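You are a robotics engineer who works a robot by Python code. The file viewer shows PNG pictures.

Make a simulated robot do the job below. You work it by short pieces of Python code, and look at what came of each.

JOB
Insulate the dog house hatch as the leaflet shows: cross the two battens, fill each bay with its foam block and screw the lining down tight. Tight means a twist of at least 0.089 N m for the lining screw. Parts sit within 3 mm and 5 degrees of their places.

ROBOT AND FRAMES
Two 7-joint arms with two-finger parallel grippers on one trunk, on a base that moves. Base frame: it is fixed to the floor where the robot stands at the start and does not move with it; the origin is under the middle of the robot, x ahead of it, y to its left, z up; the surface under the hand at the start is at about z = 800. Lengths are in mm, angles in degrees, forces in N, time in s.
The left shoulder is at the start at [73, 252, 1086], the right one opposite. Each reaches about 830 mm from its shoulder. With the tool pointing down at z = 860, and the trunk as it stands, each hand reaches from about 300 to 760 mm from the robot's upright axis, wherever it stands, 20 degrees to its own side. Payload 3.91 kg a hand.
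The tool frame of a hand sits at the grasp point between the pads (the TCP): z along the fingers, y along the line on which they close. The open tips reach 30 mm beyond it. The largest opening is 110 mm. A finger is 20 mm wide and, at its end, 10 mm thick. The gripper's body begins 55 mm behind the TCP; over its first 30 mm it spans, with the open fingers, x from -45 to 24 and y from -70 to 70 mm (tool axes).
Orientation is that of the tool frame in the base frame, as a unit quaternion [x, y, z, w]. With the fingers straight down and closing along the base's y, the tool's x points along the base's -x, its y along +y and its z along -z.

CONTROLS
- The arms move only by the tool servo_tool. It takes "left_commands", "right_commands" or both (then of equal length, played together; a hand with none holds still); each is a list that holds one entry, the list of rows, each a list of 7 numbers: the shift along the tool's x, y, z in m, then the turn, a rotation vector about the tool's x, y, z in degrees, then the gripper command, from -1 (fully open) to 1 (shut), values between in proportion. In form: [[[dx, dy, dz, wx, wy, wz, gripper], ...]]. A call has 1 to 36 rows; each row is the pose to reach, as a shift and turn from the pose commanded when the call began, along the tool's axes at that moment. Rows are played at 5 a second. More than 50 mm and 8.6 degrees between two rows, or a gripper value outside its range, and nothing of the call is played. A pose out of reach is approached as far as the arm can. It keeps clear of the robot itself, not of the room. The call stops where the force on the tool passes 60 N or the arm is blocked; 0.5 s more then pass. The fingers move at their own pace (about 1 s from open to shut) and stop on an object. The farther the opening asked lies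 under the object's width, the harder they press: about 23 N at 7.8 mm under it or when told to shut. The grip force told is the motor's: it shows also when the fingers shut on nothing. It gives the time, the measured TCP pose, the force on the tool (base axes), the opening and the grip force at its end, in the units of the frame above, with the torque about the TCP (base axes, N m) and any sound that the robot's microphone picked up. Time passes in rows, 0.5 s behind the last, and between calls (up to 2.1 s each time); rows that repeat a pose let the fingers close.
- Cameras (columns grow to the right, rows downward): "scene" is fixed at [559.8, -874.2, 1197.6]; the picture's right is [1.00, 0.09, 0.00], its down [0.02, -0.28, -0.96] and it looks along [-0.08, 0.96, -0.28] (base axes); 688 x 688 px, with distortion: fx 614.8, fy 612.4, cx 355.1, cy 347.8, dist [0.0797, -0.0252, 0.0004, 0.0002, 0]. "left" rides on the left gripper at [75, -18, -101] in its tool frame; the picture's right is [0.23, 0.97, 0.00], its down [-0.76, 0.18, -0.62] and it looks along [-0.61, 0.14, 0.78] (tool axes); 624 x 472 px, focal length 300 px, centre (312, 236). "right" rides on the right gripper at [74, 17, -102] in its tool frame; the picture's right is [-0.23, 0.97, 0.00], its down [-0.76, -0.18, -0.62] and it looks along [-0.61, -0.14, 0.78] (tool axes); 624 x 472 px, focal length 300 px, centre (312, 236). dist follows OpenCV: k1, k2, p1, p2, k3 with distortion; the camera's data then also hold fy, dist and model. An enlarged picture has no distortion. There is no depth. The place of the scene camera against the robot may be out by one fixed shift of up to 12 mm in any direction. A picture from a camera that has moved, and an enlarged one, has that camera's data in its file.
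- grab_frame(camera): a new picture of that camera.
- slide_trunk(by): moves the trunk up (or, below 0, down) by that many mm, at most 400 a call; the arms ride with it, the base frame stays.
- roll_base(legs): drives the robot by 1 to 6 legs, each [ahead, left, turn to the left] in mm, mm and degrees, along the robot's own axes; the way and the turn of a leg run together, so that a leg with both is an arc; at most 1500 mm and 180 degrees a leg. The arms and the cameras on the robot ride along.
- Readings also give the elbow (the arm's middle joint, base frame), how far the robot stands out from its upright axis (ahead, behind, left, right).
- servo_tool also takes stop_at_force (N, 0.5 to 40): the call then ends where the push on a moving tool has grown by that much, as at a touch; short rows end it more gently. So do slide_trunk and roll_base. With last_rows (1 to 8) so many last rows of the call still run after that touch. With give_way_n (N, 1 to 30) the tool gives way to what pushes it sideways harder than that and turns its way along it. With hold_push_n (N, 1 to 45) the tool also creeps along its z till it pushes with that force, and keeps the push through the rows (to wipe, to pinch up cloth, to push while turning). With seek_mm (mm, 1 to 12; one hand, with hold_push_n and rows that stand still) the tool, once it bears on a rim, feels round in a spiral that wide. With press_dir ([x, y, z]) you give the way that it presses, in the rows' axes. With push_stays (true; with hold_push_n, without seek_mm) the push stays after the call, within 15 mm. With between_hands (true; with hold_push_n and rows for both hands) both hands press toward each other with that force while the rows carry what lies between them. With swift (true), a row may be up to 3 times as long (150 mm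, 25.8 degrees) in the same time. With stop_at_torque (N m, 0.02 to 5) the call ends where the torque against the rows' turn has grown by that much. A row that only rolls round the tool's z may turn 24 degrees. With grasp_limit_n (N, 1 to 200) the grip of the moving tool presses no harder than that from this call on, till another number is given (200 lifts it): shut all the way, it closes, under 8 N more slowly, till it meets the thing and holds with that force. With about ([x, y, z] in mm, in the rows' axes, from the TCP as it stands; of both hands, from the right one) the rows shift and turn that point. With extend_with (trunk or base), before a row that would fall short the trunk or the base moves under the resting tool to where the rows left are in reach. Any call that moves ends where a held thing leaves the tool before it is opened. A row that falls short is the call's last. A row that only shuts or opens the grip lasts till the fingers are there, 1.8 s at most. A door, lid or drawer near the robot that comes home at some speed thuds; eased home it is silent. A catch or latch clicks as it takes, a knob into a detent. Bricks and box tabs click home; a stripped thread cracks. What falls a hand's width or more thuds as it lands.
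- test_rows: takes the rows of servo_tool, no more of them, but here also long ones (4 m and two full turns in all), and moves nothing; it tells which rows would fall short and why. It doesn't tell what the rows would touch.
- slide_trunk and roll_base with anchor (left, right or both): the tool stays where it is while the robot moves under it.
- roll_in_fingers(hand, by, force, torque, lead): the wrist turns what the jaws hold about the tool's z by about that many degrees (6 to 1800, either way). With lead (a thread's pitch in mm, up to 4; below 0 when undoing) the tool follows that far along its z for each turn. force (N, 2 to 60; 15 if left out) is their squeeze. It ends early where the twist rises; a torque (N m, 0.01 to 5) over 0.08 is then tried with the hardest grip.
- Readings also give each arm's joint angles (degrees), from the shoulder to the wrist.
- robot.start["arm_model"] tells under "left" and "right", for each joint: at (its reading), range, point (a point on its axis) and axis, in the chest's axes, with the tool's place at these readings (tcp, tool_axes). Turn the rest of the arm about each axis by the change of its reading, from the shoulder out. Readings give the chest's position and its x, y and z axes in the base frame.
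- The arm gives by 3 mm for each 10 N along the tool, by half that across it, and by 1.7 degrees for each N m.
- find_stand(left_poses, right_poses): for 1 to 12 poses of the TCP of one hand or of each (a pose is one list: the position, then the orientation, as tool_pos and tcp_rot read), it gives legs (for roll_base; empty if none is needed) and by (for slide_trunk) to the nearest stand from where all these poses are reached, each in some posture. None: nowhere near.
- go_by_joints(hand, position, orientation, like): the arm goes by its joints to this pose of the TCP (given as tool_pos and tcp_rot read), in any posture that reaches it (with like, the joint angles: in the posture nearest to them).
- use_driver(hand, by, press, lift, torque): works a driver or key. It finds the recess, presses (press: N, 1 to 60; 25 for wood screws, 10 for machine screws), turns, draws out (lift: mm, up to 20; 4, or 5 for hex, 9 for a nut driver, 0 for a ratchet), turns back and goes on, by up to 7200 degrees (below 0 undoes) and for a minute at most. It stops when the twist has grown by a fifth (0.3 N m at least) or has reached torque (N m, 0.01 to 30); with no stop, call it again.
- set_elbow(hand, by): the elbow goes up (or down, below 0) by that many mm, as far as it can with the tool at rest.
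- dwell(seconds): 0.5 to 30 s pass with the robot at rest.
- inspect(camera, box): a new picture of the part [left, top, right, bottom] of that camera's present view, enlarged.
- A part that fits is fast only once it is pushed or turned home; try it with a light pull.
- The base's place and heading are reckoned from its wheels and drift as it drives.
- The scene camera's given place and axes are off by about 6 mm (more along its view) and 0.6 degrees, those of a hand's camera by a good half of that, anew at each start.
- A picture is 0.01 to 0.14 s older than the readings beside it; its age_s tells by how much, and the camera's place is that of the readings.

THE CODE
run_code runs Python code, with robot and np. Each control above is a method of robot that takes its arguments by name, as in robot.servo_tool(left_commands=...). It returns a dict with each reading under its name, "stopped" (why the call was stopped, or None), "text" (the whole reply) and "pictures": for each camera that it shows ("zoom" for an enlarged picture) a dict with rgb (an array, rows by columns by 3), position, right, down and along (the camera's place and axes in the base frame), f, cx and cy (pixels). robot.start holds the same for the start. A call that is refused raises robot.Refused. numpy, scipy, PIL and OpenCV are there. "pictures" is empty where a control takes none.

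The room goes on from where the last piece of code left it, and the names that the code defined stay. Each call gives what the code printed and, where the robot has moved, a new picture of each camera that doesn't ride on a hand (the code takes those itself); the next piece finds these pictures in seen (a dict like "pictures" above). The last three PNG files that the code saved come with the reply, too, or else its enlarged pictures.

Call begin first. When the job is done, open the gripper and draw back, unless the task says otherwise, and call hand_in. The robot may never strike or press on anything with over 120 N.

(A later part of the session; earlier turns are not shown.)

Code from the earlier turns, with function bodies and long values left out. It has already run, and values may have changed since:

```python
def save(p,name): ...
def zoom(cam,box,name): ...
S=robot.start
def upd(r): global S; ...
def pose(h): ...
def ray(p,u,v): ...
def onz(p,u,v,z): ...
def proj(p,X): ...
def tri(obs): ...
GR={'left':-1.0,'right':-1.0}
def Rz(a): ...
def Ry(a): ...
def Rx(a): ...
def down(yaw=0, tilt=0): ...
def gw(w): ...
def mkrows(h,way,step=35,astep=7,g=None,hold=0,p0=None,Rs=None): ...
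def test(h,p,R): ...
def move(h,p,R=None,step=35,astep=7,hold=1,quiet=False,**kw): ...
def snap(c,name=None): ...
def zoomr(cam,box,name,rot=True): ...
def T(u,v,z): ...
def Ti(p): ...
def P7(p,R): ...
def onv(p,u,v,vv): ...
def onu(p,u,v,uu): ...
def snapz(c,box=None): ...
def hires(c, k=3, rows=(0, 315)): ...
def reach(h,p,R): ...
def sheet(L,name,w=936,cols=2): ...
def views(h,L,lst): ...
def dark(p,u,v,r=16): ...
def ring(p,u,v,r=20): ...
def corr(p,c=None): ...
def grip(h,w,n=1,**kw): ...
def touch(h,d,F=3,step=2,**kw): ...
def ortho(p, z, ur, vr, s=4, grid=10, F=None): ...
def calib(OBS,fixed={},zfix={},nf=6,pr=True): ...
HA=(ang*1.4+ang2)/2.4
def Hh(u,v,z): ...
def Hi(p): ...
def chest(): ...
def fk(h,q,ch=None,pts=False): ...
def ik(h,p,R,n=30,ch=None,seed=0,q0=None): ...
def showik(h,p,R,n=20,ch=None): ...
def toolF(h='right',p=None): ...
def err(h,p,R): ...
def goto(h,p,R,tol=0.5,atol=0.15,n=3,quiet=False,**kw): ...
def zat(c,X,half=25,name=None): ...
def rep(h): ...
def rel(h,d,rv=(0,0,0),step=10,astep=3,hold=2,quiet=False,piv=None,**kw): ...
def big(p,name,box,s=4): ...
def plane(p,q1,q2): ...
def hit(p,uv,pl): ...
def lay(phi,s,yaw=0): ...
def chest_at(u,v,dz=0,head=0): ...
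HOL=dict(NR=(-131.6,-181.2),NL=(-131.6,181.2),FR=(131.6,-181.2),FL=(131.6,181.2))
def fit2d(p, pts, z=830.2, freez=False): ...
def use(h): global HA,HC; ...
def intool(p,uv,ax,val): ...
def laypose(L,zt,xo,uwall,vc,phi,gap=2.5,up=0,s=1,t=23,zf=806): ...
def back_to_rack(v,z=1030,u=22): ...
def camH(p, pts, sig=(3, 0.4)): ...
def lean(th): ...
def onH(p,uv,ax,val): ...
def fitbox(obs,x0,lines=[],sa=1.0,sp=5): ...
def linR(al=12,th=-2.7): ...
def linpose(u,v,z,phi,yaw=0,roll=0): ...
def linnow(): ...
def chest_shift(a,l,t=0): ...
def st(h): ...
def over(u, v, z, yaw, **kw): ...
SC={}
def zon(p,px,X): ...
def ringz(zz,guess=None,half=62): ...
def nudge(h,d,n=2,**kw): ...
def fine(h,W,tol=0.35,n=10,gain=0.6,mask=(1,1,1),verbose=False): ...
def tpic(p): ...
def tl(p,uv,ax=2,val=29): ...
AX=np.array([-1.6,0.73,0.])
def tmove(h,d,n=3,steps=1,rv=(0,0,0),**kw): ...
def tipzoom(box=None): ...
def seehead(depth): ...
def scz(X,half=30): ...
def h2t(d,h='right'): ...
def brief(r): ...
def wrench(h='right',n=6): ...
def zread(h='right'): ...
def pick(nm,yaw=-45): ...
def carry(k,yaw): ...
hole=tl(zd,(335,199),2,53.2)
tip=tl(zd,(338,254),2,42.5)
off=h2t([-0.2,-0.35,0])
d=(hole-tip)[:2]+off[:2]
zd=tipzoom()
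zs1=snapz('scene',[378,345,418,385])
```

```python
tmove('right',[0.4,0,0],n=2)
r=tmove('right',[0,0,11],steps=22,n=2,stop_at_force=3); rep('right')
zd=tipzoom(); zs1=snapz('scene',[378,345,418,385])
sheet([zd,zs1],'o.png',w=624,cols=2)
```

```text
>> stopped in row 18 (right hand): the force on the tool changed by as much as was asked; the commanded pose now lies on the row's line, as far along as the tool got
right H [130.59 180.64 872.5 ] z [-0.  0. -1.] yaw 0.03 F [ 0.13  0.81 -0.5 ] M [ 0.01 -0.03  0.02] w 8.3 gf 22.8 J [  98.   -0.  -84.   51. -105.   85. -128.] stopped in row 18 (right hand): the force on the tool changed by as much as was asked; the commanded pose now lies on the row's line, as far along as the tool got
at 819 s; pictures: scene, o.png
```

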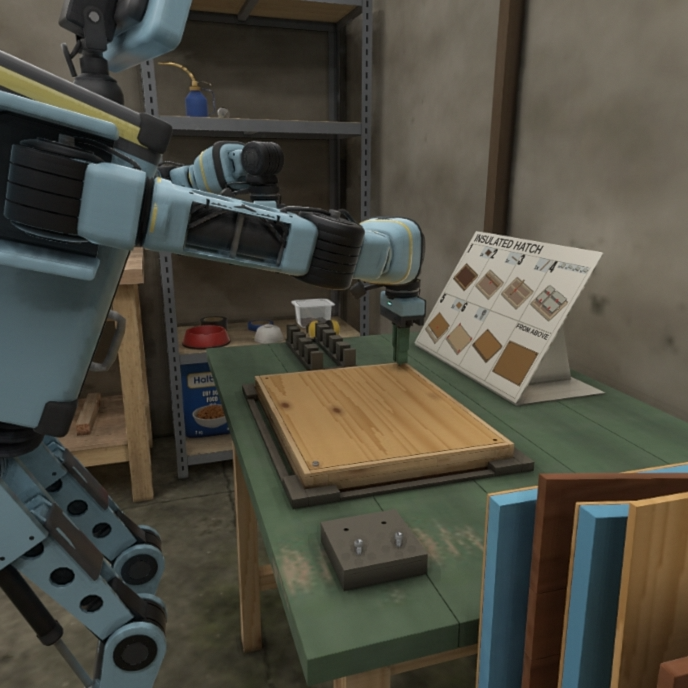

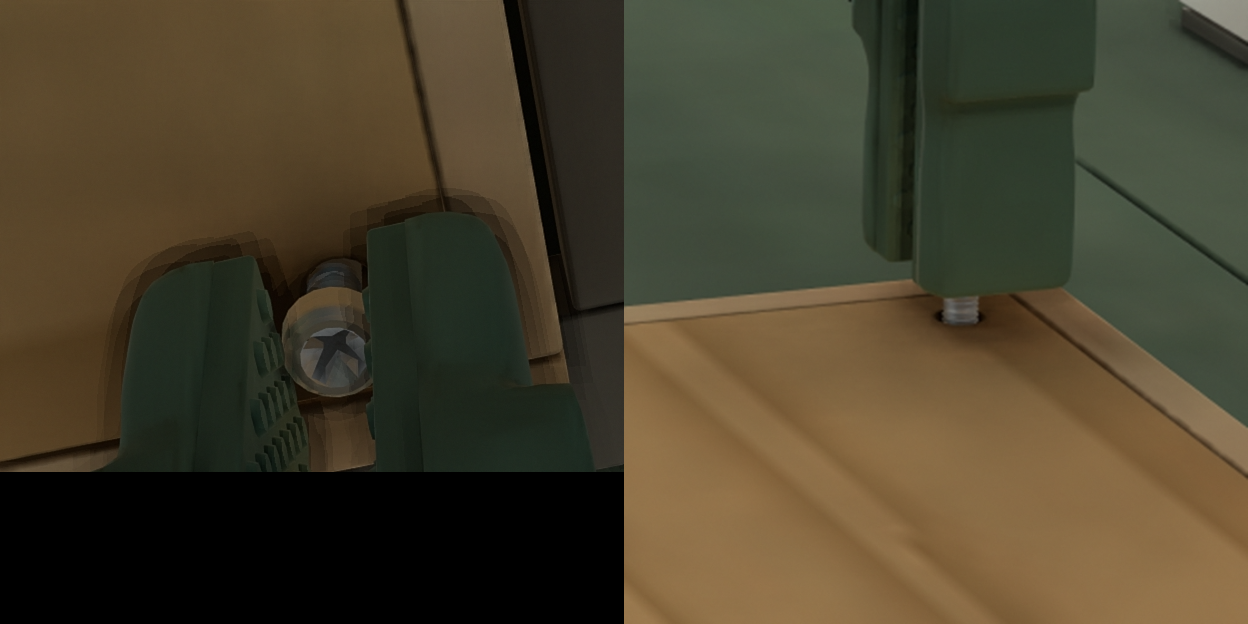

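```python
def startthread(deg=240):
    rows=[[0,0,0,0,0,0,1]]*3+[[0,0,0,0,0,a_,1] for a_ in range(15,deg+1,15)]+[[0,0,0,0,0,deg,1]]*2
    r=robot.servo_tool(right_commands=[rows],hold_push_n=4,stop_at_torque=0.1); upd(r); print(r['stopped']); rep('right'); print(r.get('right_mean force'))
    return r
r=startthread(240)
z1=tipzoom()
grip('right',18,n=2)
tmove('right',[0,0,-2.0],n=1)
tmove('right',[0,0,0],rv=(0,0,-140),steps=7,n=2); rep('right')
za=tipzoom(); b_=ringz(za,guess=(335,355),half=60); print(b_,tl(za,b_[1:3],2,25.5)-AX)
zs1=snapz('scene',[378,345,418,385])
sheet([z1,za,zs1],'o.png',w=624,cols=3)
```

```text
None
right H [129.88 180.51 870.6 ] z [-0.01 -0.   -1.  ] yaw 119.74 F [-2.36 -0.18  4.4 ] M [ 0.05  0.07 -0.02] w 8.3 gf 23.2 J [  92.   -2.  -70.   50. -119.   92.  109.] None
[-2.65, -0.94, 3.5]
right H [129.84 180.42 870.8 ] z [-0.01 -0.   -1.  ] yaw 119.63 F [-0.14  0.17 -0.1 ] M [ 0.02  0.   -0.03] w 17.8 gf 0.0 J [  92.   -2.  -70.   50. -119.   92.  109.] None
right H [130.35 180.09 871.2 ] z [-0. -0. -1.] yaw -99.89 F [ 0.32 -0.03  0.1 ] M [-0.    0.02  0.01] w 17.8 gf 0.0 J [  97.   -0.  -82.   51. -107.   86.  -28.] None
(np.float32(44.093132), np.int64(333), np.int64(362), 42) [-0.38 -0.25 25.5 ]
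at 827 s; pictures: scene, o.png
```

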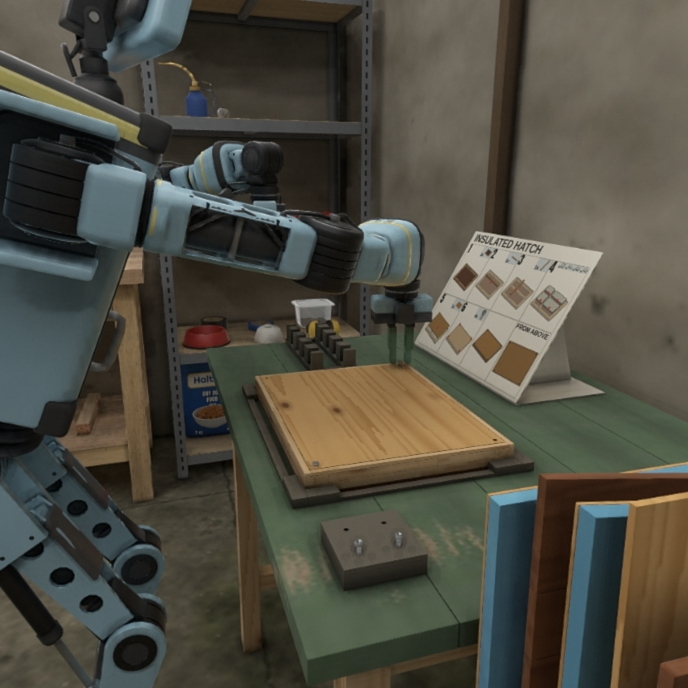

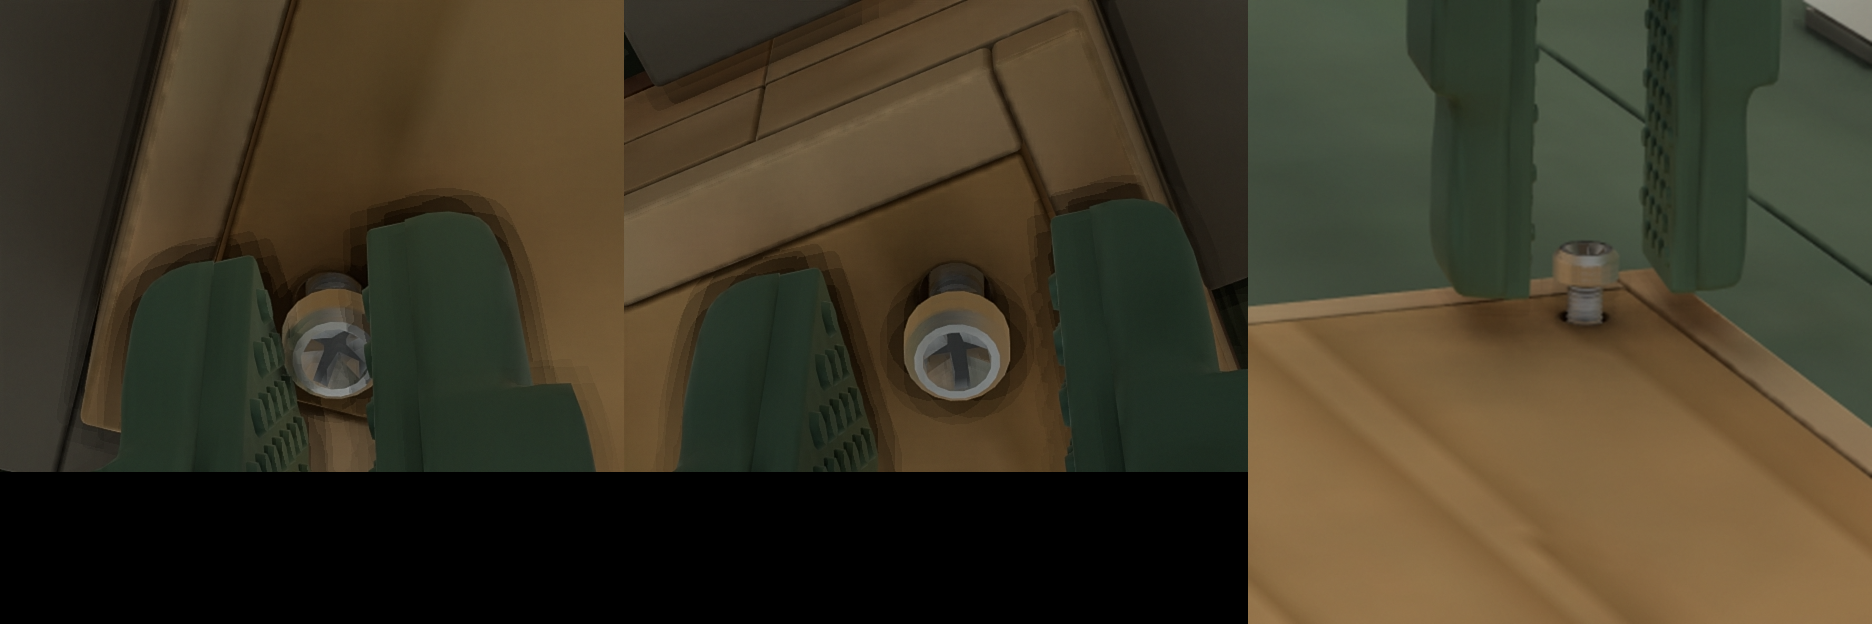

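```python
tmove('right',[-0.2,-0.1,-0.8],n=2)
r=robot.roll_in_fingers(hand='right',by=1260,lead=1.3,force=15); upd(r); brief(r); rep('right')
GR['right']=gw(S['right_width'])
zs1=snapz('scene',[378,345,418,385]); za=tipzoom()
sheet([zs1,za],'o.png',w=624,cols=2)
```

```text
['t: 889.7', 'right_tool_pos: [559.4, 284.0, 865.2]', 'right_tcp_rot: [0.782, -0.623, -0.003, 0.002]', 'right_wrist_force: [0.0, 0.3, -0.1]', 'right_mean force: [-0.17, -0.02, 0.1]', 'right_moment: [0.02, -0.01, -0.01]', 'right_width: 15.6', 'right_finger_force: 0.1', 'right_joint angles: [96.9, -0.6, -82.0, 50.5, -107.0, 86.0, 151.9]', 'right_elbow: [452.6, -1.5, 1088.5]', 'fingers rolled: 1260.0', 'strokes: 8']
right H [130.48 180.15 865.2 ] z [-0.01  0.   -1.  ] yaw 79.63 F [ 0.12  0.28 -0.1 ] M [ 0.01 -0.02 -0.01] w 15.6 gf 0.1 J [  97.   -1.  -82.   50. -107.   86.  152.] None
at 890 s; pictures: scene, o.png
```

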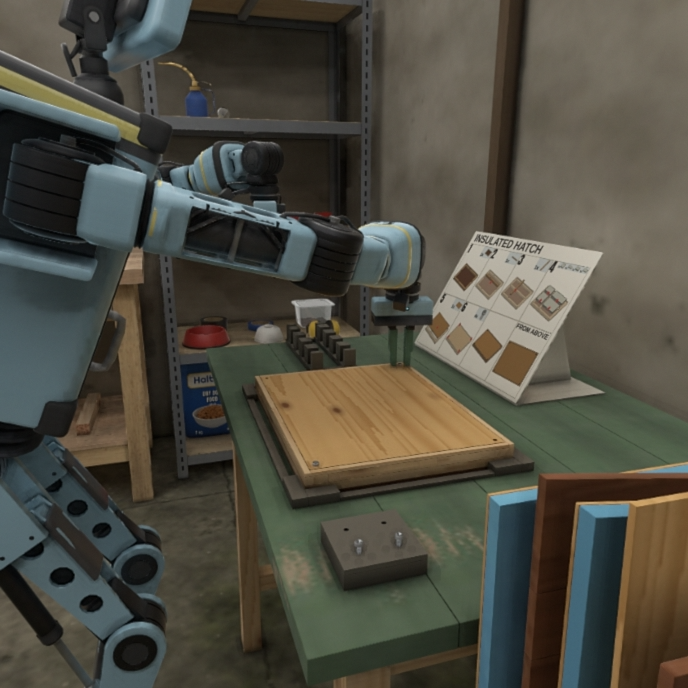

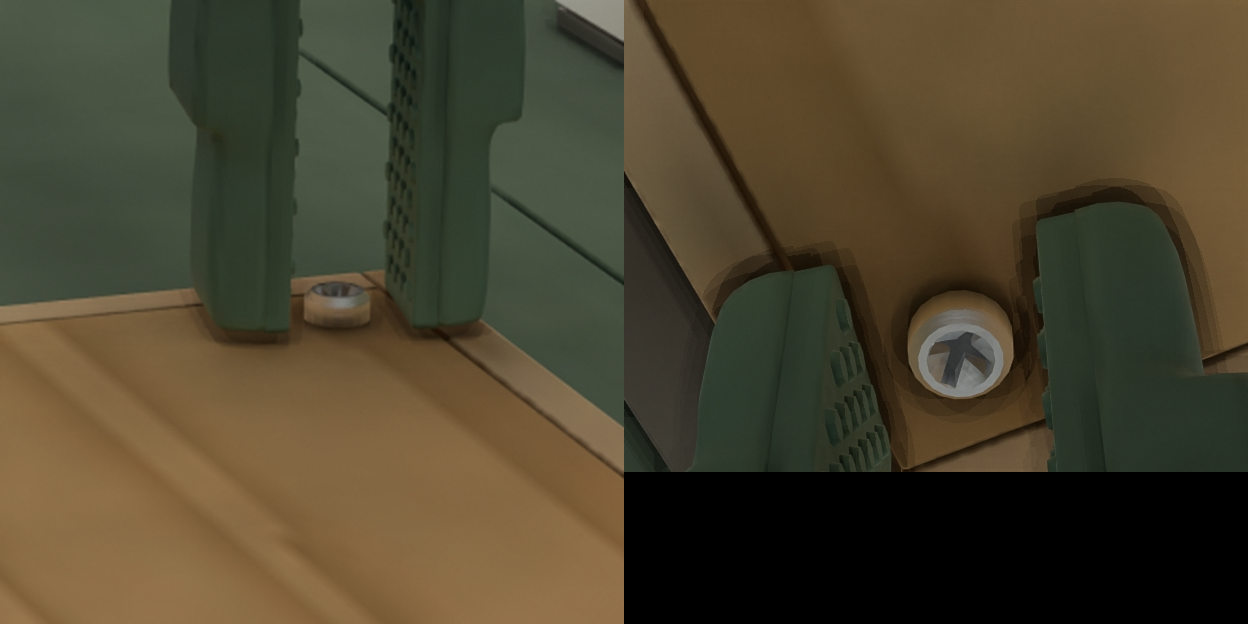

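```python
def leave():
    grip('right',24,n=1)
    tmove('right',[0,0,-45],steps=3,n=1)
    j7=S['right_joint angles'][6]; a_=-90-j7
    if a_<-5: tmove('right',[0,0,0],rv=(0,0,a_),steps=int(abs(a_)/20)+1,n=1)
    rep('right')
leave()
pick('d')
```

```text
right H [130.52 180.24 865.2 ] z [-0.01  0.   -1.  ] yaw 79.63 F [-0.   -0.76 -0.1 ] M [-0.05 -0.01  0.02] w 23.5 gf 0.0 J [  97.   -1.  -82.   50. -107.   86.  152.] None
right H [129.75 180.46 910.  ] z [-0.01 -0.   -1.  ] yaw -36.84 F [ 0.07 -0.35  0.2 ] M [ 0.03 -0.01  0.  ] w 23.5 gf 0.0 J [105.   1. -90.  54. -96.  86. -89.] None
[ 0.48 -0.89 35.5 ] (np.float32(61.117134), np.int64(324), np.int64(298), 40)
[-0.8   0.44 24.77] (np.float32(56.84452), np.int64(342), np.int64(369), 41) [np.float64(862.45), np.float64(862.75), np.float64(863.7)]
[-0.91  0.33 24.97] (np.float32(59.1867), np.int64(341), np.int64(369), 41) [np.float64(862.45), np.float64(862.75), np.float64(863.7), np.float64(863.8)]
right H [ -88.01 -361.72  863.7 ] z [ 0.   -0.01 -1.  ] yaw -44.85 F [-0.28 -0.64 -0.1 ] M [-0.01 -0.02  0.02] w 11.5 gf 0.1 J [  92.   90.  -91.  105.  -96.   70. -119.] None
right H [ -88.01 -361.72  863.7 ] z [ 0.   -0.01 -1.  ] yaw -44.85 F [-0.26 -0.1   0.5 ] M [-0.01 -0.01 -0.04] w 8.1 gf 23.0 J [  92.   90.  -91.  105.  -96.   70. -119.] None
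right H [ -87.75 -361.61  908.3 ] z [-0. -0. -1.] yaw -44.85 F [-0.5   0.87  0.  ] M [-0.01  0.   -0.01] w 8.1 gf 22.9 J [  95.   93.  -86.  107.  -94.   76. -119.] None
at 906 s; pictures: scene, o.png
```

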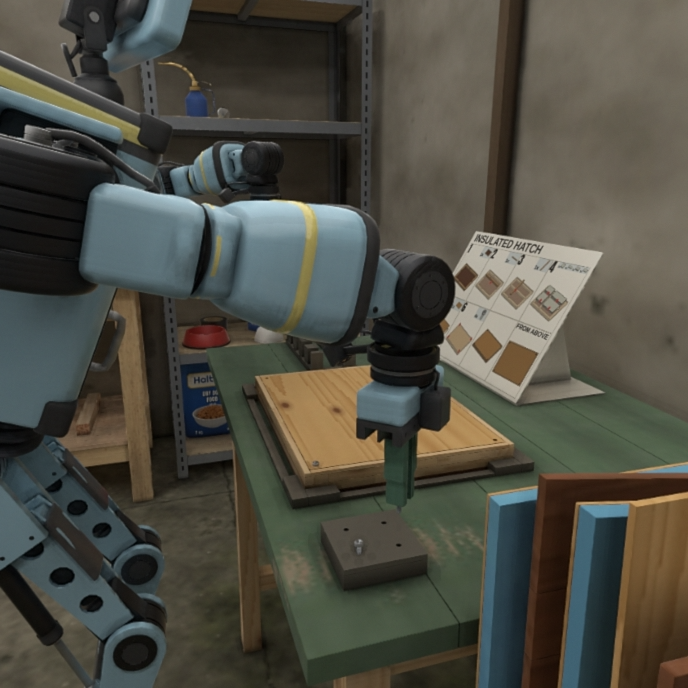

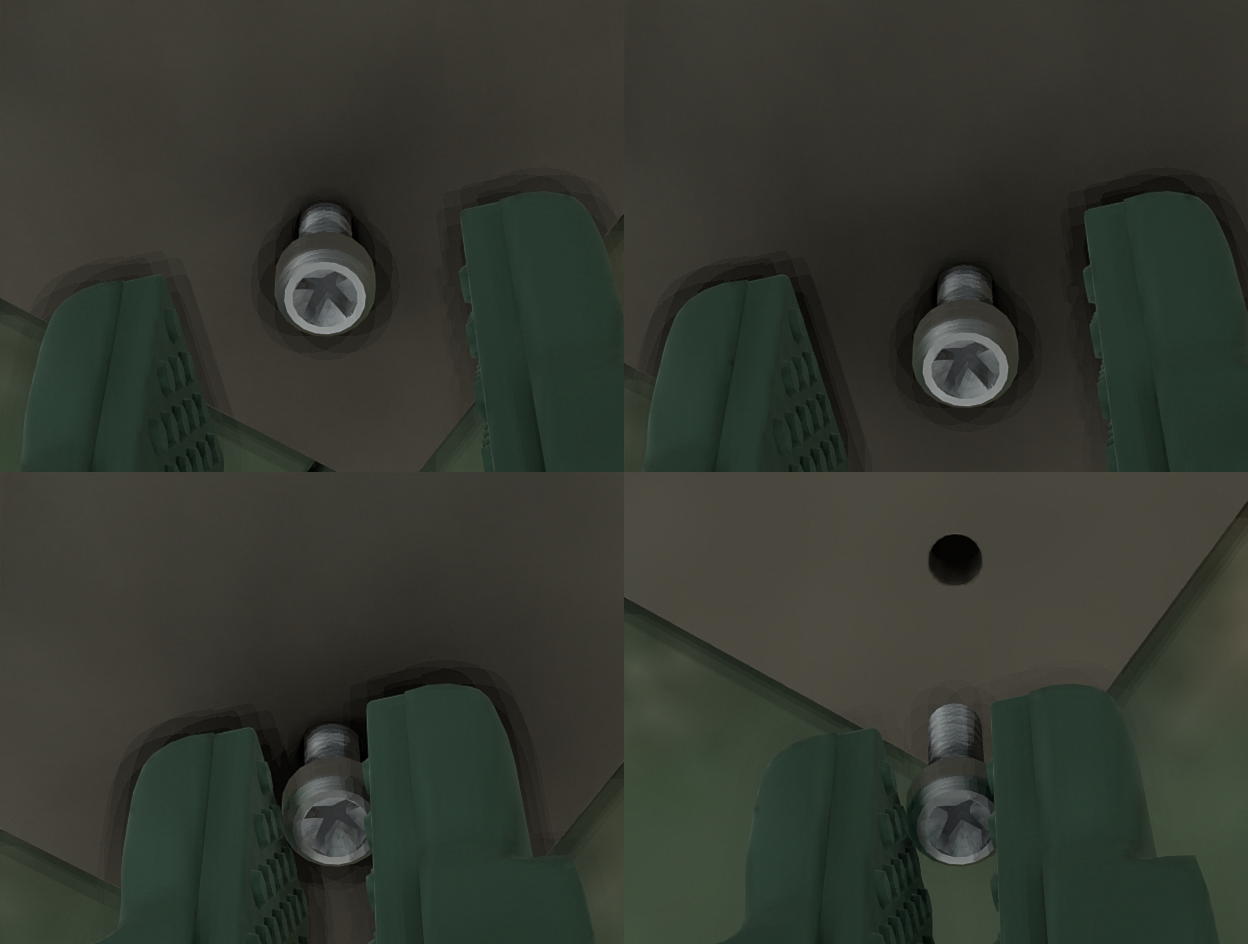

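```python
carry('FR',-15)
zd=tipzoom(); zs1=snapz('scene',[476,416,516,456])
sheet([zd,zs1],'o.png',w=624,cols=2)
```

```text
right H [ 132.71 -179.2   887.9 ] z [ 0.  0. -1.] yaw -14.80 F [-0.08  0.58 -0.3 ] M [-0.03  0.02 -0.02] w 8.1 gf 23.5 J [ 102.   46.  -90.   72.  -94.   80. -138.] None
elbow [-148.28 -293.32 1129.8 ]
at 909 s; pictures: scene, o.png
```

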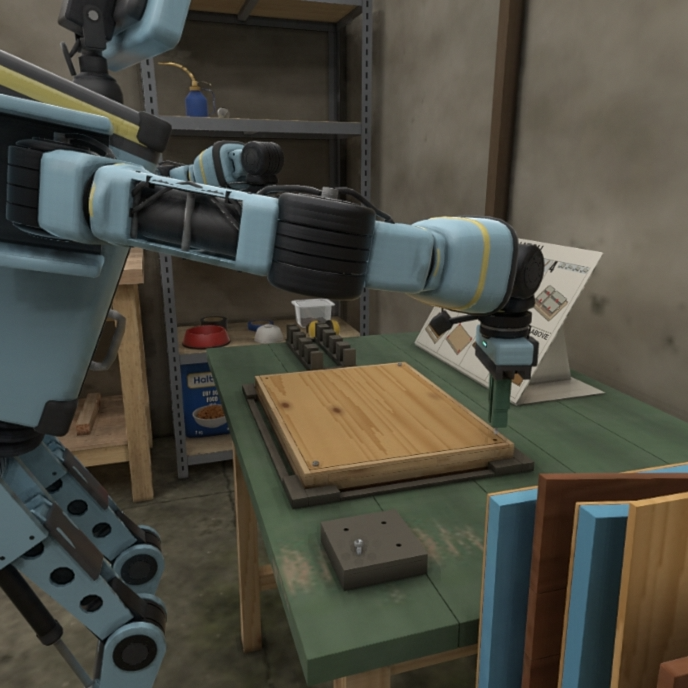

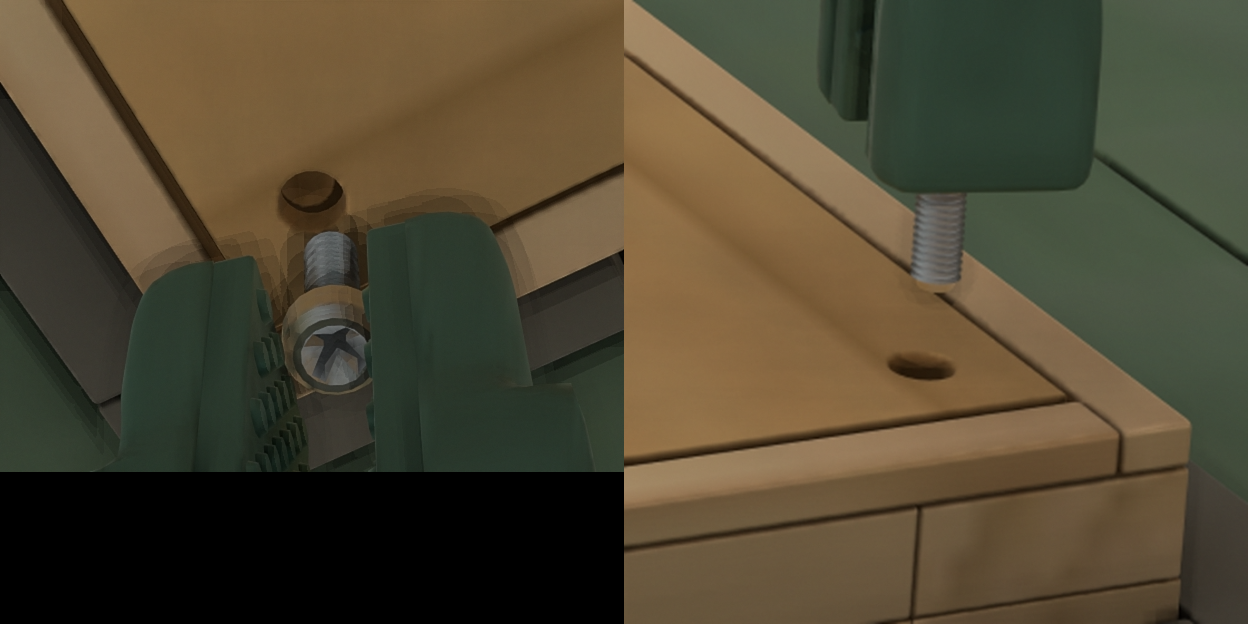

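```python
hole=tl(zd,(312,199),2,52.5); tip=tl(zd,(330,255),2,42.5); print(hole,tip,hole-tip)
off=h2t([-0.2,-0.35,0]); d=(hole-tip)[:2]+off[:2]; print(d)
tmove('right',[d[0],d[1],6.5],steps=2); rep('right')
zd=tipzoom(); zs1=snapz('scene',[476,416,516,456])
sheet([zd,zs1],'o.png',w=624,cols=2)
```

```text
[ 0.6  -1.03 52.5 ] [-0.6  0.5 42.5] [ 1.21 -1.53 10.  ]
[ 1.31 -1.92]
right H [ 130.07 -181.55  882.1 ] z [ 0.  0. -1.] yaw -14.80 F [-0.03  0.45  0.1 ] M [-0.02  0.04 -0.01] w 8.1 gf 23.1 J [ 102.   46.  -90.   73.  -95.   80. -138.] None
at 910 s; pictures: scene, o.png
```

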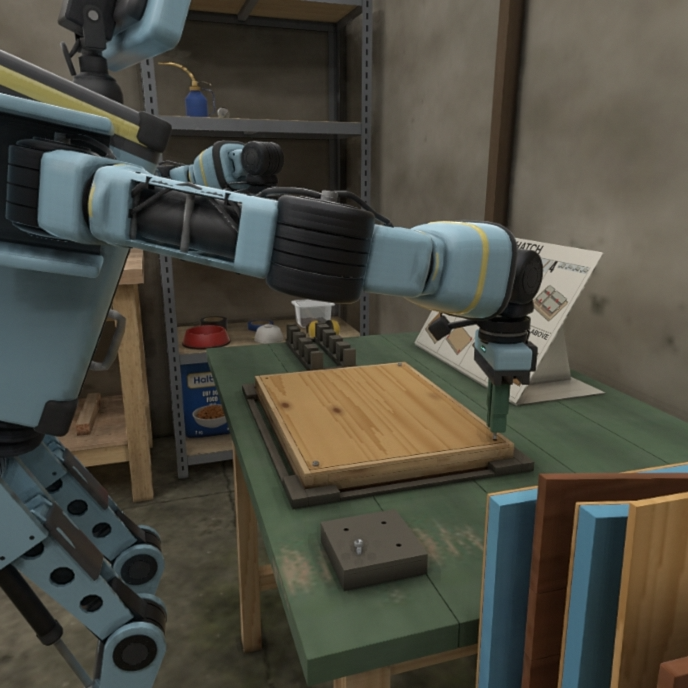

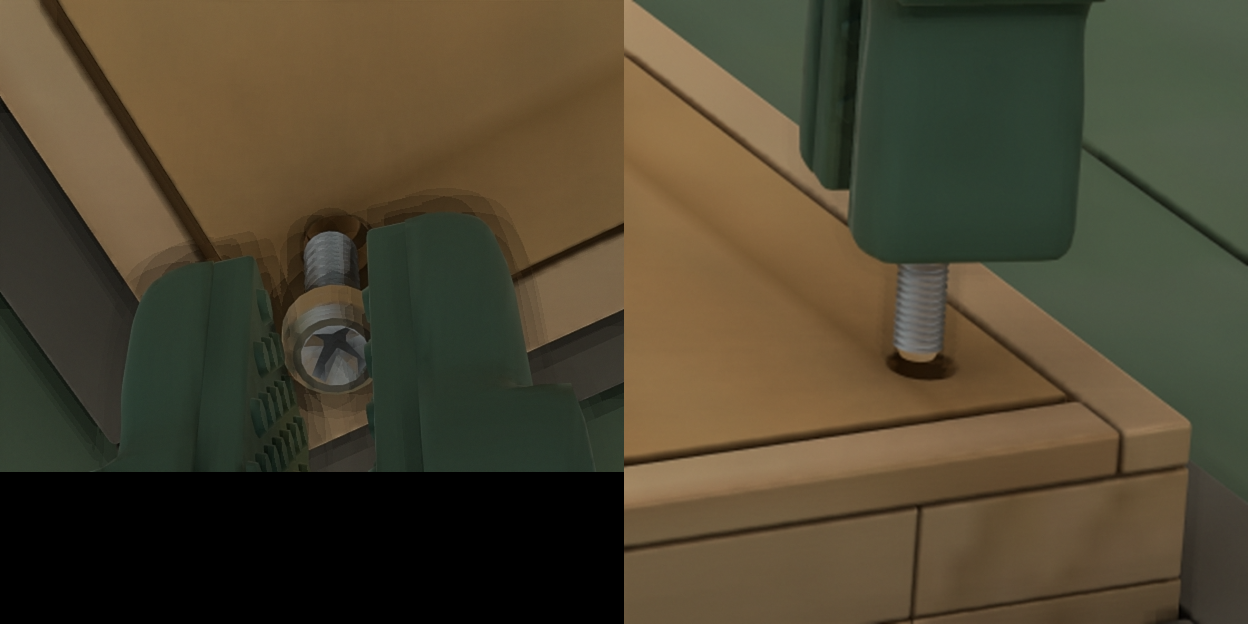

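```python
r=tmove('right',[-0.15,0.1,11],steps=22,n=2,stop_at_force=3); rep('right')
zd=tipzoom(); zs1=snapz('scene',[476,416,516,456])
sheet([zd,zs1],'o.png',w=624,cols=2)
```

```text
>> stopped in row 21 (right hand): the force on the tool changed by as much as was asked; the commanded pose now lies on the row's line, as far along as the tool got
right H [ 129.68 -182.47  871.2 ] z [ 0.  0. -1.] yaw -14.80 F [ 0.04  0.09 -0.2 ] M [-0.03 -0.03  0.01] w 8.1 gf 23.6 J [ 101.   46.  -90.   72.  -95.   79. -138.] stopped in row 21 (right hand): the force on the tool changed by as much as was asked; the commanded pose now lies on the row's line, as far along as the tool got
at 915 s; pictures: scene, o.png
```

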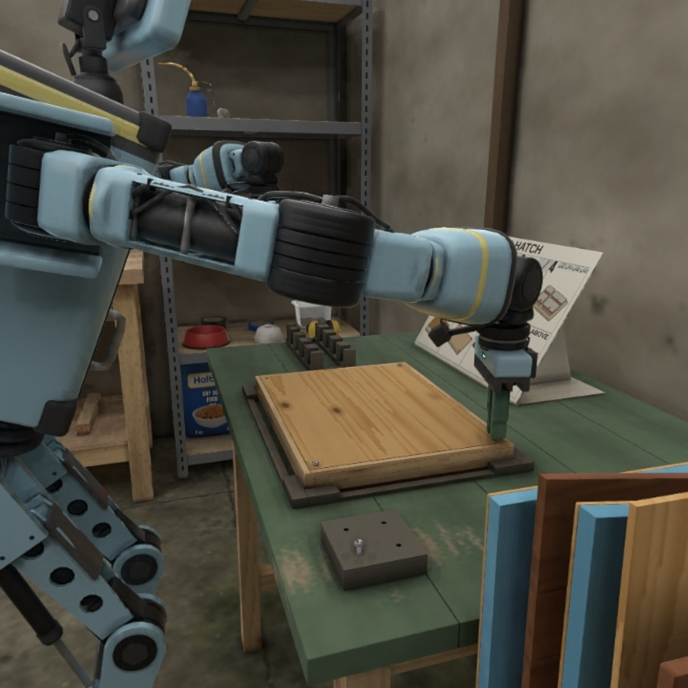

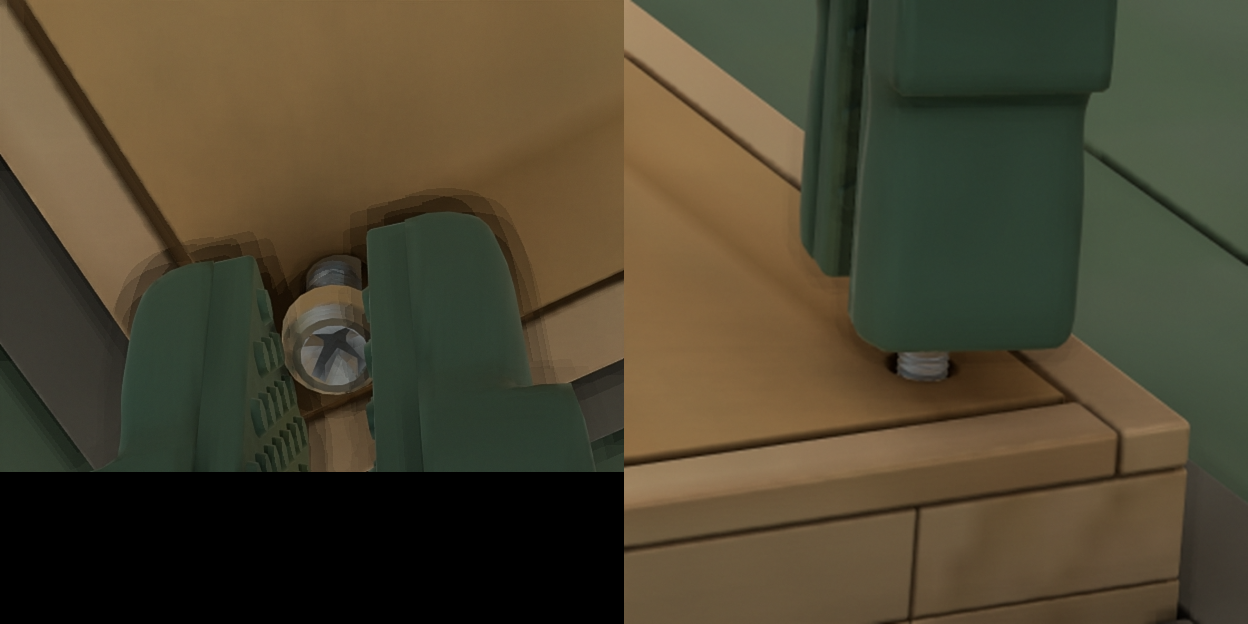

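```python
r=startthread(240)
z1=tipzoom()
grip('right',18,n=2)
tmove('right',[0,0,-2.0],n=1)
tmove('right',[0,0,0],rv=(0,0,-140),steps=7,n=2); rep('right')
za=tipzoom(); b_=ringz(za,guess=(335,355),half=60); e=tl(za,b_[1:3],2,25.5)-AX; print(b_,e)
zs1=snapz('scene',[476,416,516,456])
sheet([z1,za,zs1],'o.png',w=624,cols=3)
```

```text
None
right H [ 129.77 -181.75  872.3 ] z [-0.    0.01 -1.  ] yaw 105.28 F [-1.47 -0.89  4.  ] M [0.02 0.04 0.  ] w 8.1 gf 22.7 J [  94.   45.  -78.   71. -102.   84.  101.] None
[-2.81, -0.36, 2.43]
right H [ 130.21 -181.72  872.2 ] z [-0.  0. -1.] yaw 105.28 F [-0.73  0.32 -0.5 ] M [0.   0.   0.01] w 18.3 gf 0.0 J [  94.   45.  -78.   72. -102.   84.  101.] None
right H [ 131.25 -181.08  871.1 ] z [-0.  0. -1.] yaw -114.42 F [ 0.87 -0.26  0.1 ] M [ 0.02  0.   -0.01] w 18.3 gf 0.1 J [  96.   45.  -82.   71. -100.   83.  -39.] None
(np.float32(57.561314), np.int64(328), np.int64(369), 41) [-0.95 -0.82 25.5 ]
at 923 s; pictures: scene, o.png
```

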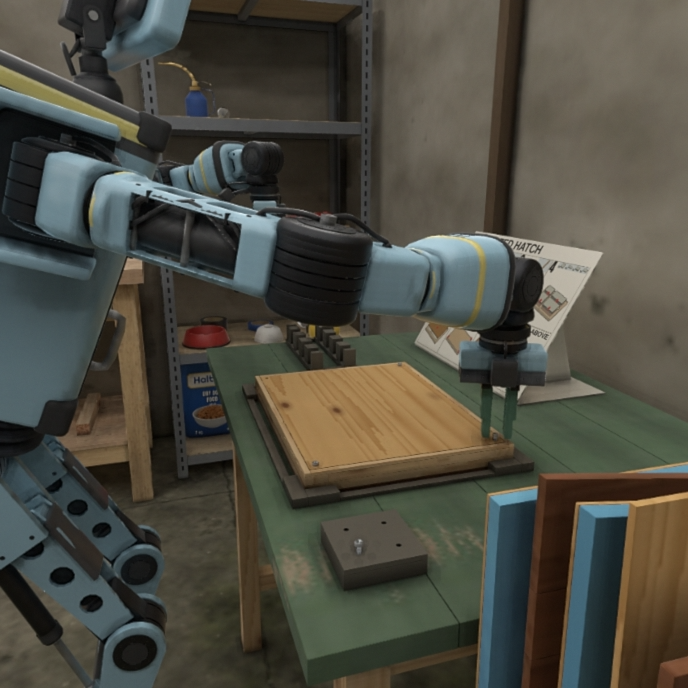

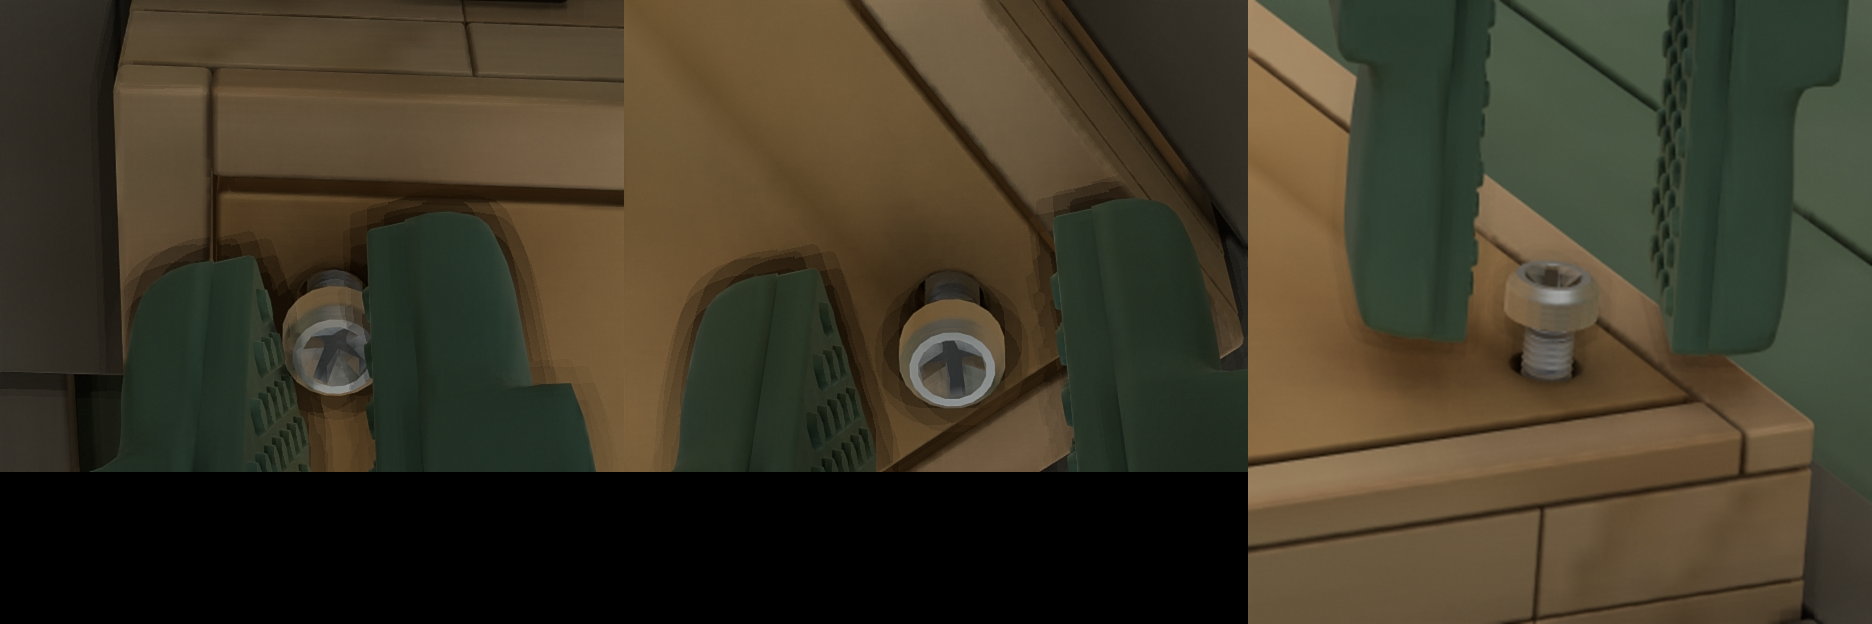

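```python
tmove('right',[e[0]*0.7,e[1]*0.7,-0.6],n=2)
r=robot.roll_in_fingers(hand='right',by=1260,lead=1.3,force=15); upd(r); brief(r); rep('right')
GR['right']=gw(S['right_width'])
zs1=snapz('scene',[476,416,516,456]); za=tipzoom()
sheet([zs1,za],'o.png',w=624,cols=2)
```

```text
['t: 986.7', 'right_tool_pos: [700.4, -50.2, 866.3]', 'right_tcp_rot: [-0.692, 0.722, 0.002, 0.002]', 'right_wrist_force: [-0.3, 0.5, 1.1]', 'right_mean force: [0.22, -0.09, 0.01]', 'right_moment: [-0.02, -0.02, -0.01]', 'right_width: 15.6', 'right_finger_force: 0.0', 'right_joint angles: [80.2, 41.1, -53.9, 71.6, -116.6, 93.9, 138.2]', 'right_elbow: [469.6, -252.3, 1049.3]', 'fingers rolled: 1260.0', 'strokes: 8']
right H [ 127.89 -182.57  866.3 ] z [ 0.    0.01 -1.  ] yaw 64.28 F [-0.08  0.58  1.1 ] M [-0.03 -0.01 -0.01] w 15.6 gf 0.0 J [  80.   41.  -54.   72. -117.   94.  138.] None
at 987 s; pictures: scene, o.png
```

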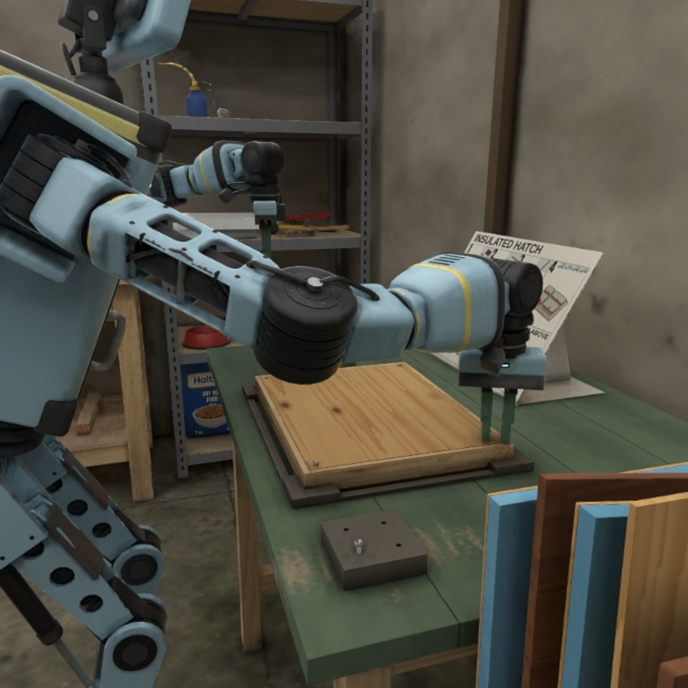

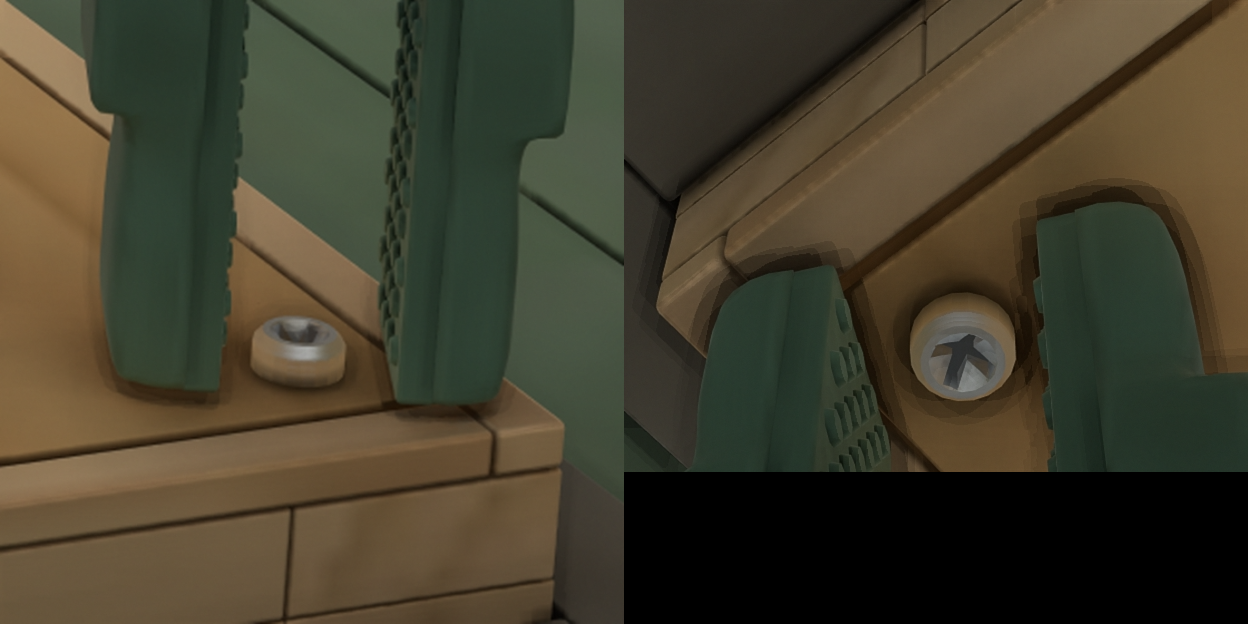

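```python
leave()
r=robot.set_elbow(hand='right',by=70); upd(r); print(S['right_elbow'])
pick('c')
carry('NL',30)
zd=tipzoom(); zs1=snapz('scene',[247,358,287,398])
sheet([zd,zs1],'o2.png',w=624,cols=2)
```

```text
right H [ 127.89 -182.57  866.3 ] z [ 0.    0.01 -1.  ] yaw 64.28 F [ 0.13 -0.71  0.1 ] M [-0.01  0.   -0.01] w 23.4 gf 0.1 J [  80.   41.  -54.   72. -117.   94.  138.] None
right H [ 129.18 -180.84  911.9 ] z [ 0.01  0.01 -1.  ] yaw -65.99 F [-0.28  0.12 -0.2 ] M [-0.02 -0.    0.01] w 23.4 gf 0.1 J [  93.   46.  -70.   74. -104.   91.  -87.] None
[490.3, -265.1, 1168.2]
[-0.77  0.01 34.6 ] (np.float32(63.525814), np.int64(337), np.int64(313), 40)
[-1.77  0.22 24.93] (np.float32(67.86575), np.int64(342), np.int64(378), 41) [np.float64(862.5), np.float64(862.7), np.float64(864.2)]
[-0.01  0.1  24.92] (np.float32(60.321533), np.int64(336), np.int64(361), 42) [np.float64(862.5), np.float64(862.7), np.float64(864.2), np.float64(863.1)]
right H [-131.74 -363.15  863.2 ] z [-0. -0. -1.] yaw -44.71 F [-0.49 -0.12 -0.5 ] M [-0.02 -0.02  0.  ] w 11.5 gf 0.1 J [ 109.   98. -108.  112.  -98.   70. -119.] None
right H [-131.87 -363.2   863.1 ] z [-0. -0. -1.] yaw -44.71 F [-0.13  0.71 -0.4 ] M [ 0.    0.   -0.01] w 8.3 gf 22.8 J [ 109.   98. -108.  112.  -98.   70. -119.] None
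right H [-132.81 -360.83  906.  ] z [-0. -0. -1.] yaw -44.71 F [0.49 0.12 0.2 ] M [-0.03  0.   -0.01] w 8.3 gf 23.0 J [ 111.  100. -102.  114.  -95.   77. -120.] None
right H [-131.56  183.18  886.4 ] z [ 0.  0. -1.] yaw 30.31 F [-0.2  0.3 -0.6] M [ 0.02 -0.02  0.01] w 8.3 gf 23.5 J [ 108.   12. -104.  116. -101.   78. -103.] None
elbow [ -74.15 -113.48 1140.  ]
at 1008 s; pictures: scene, o.png, o2.png
```

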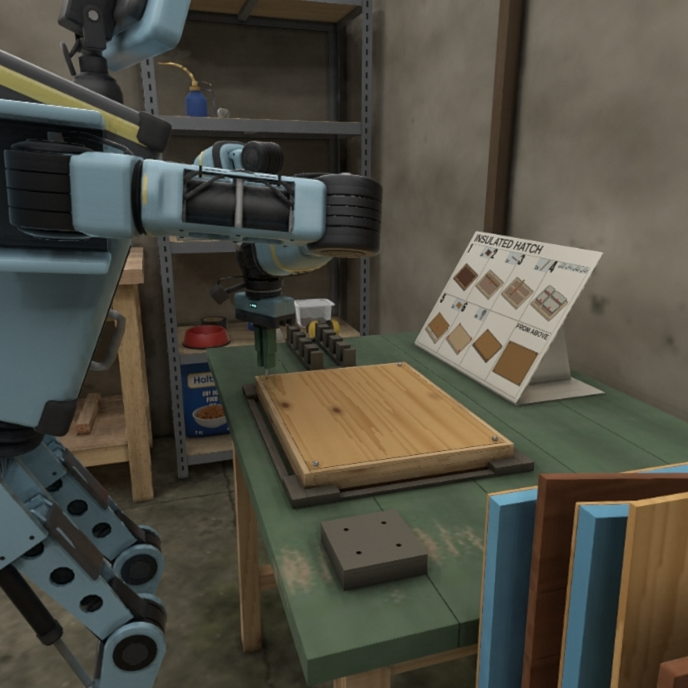

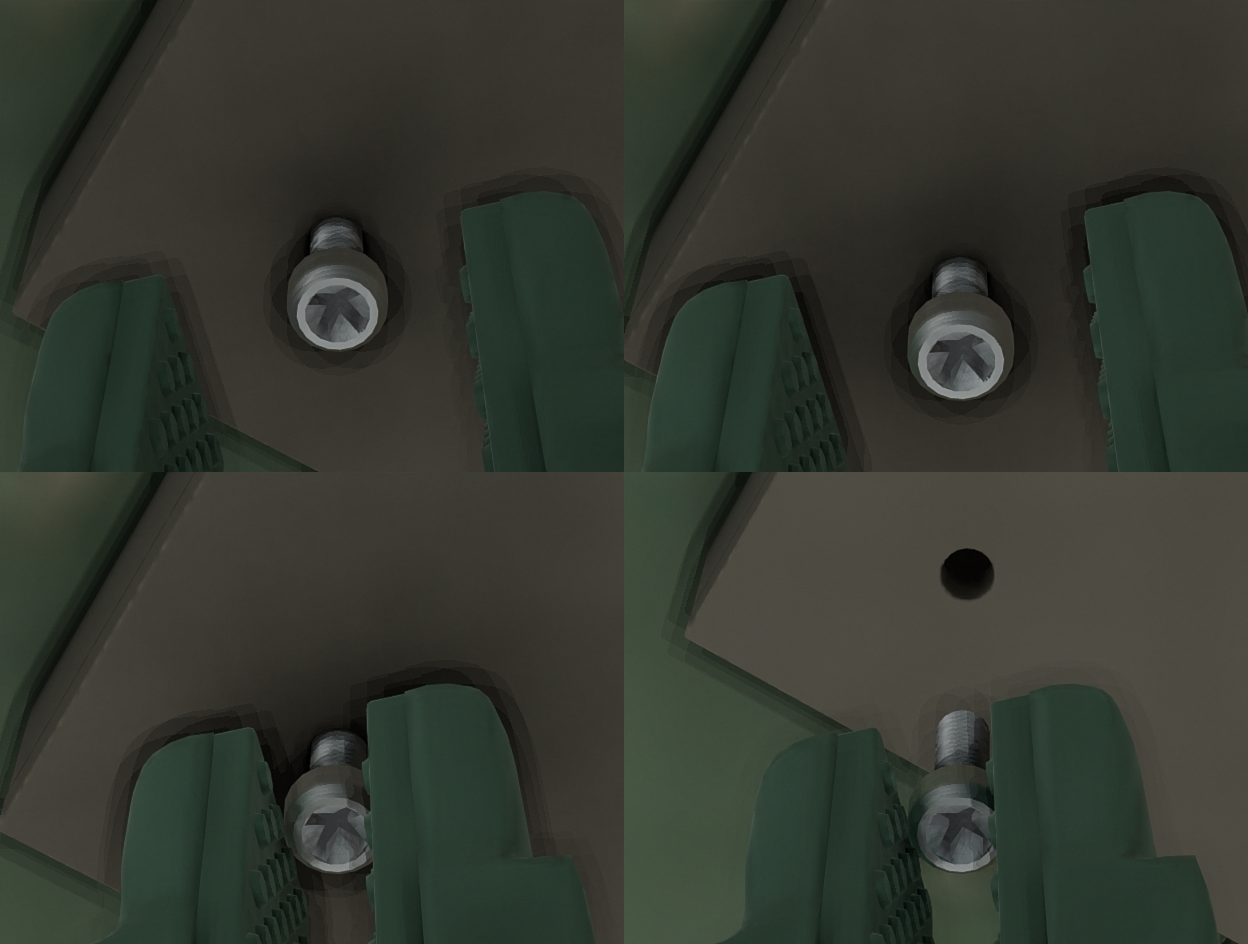

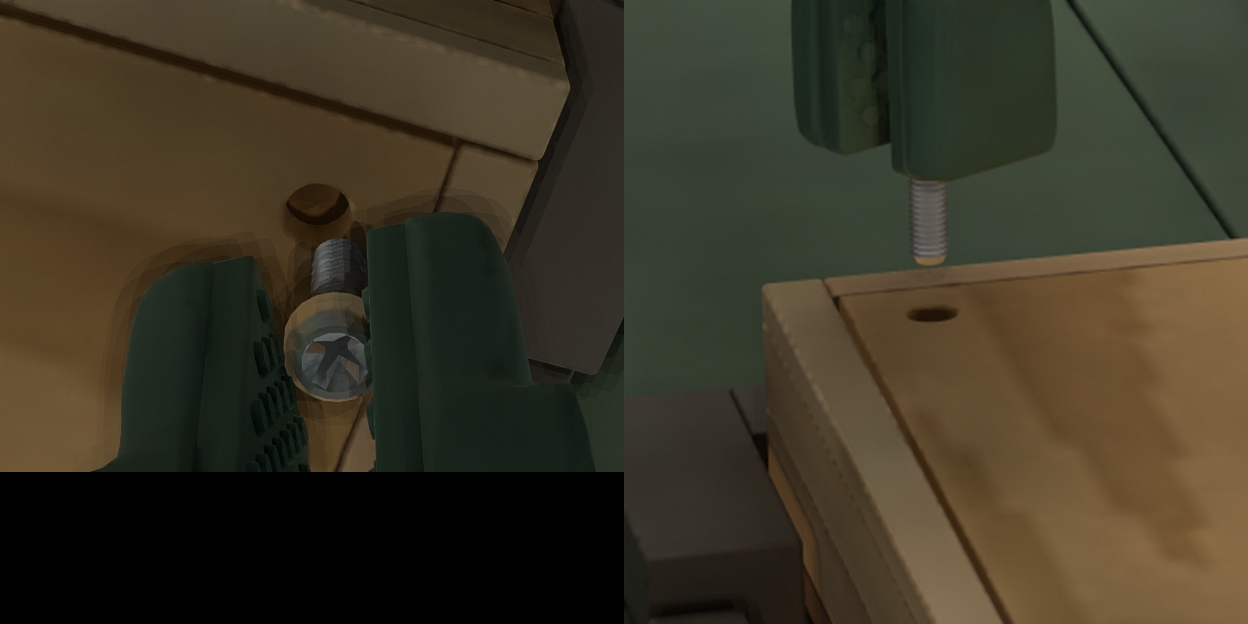

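```python
hole=tl(zd,(317,212),2,50.8); tip=tl(zd,(337,262),2,42.5); print(hole,tip,hole-tip)
off=h2t([-0.2,-0.35,0]); d=(hole-tip)[:2]+off[:2]; print(d)
tmove('right',[d[0],d[1],4.5],steps=2); rep('right')
zd=tipzoom(); zs1=snapz('scene',[247,358,287,398])
sheet([zd,zs1],'o.png',w=624,cols=2)
```

```text
[-0.03 -0.67 50.8 ] [-1.45  0.96 42.5 ] [ 1.42 -1.63  8.3 ]
[ 1.76 -1.84]
right H [-133.15  179.73  880.7 ] z [-0.  0. -1.] yaw 30.20 F [0.41 0.7  1.4 ] M [ 0.    0.01 -0.02] w 8.3 gf 22.9 J [ 108.   12. -105.  117. -101.   78. -103.] None
at 1009 s; pictures: scene, o.png
```

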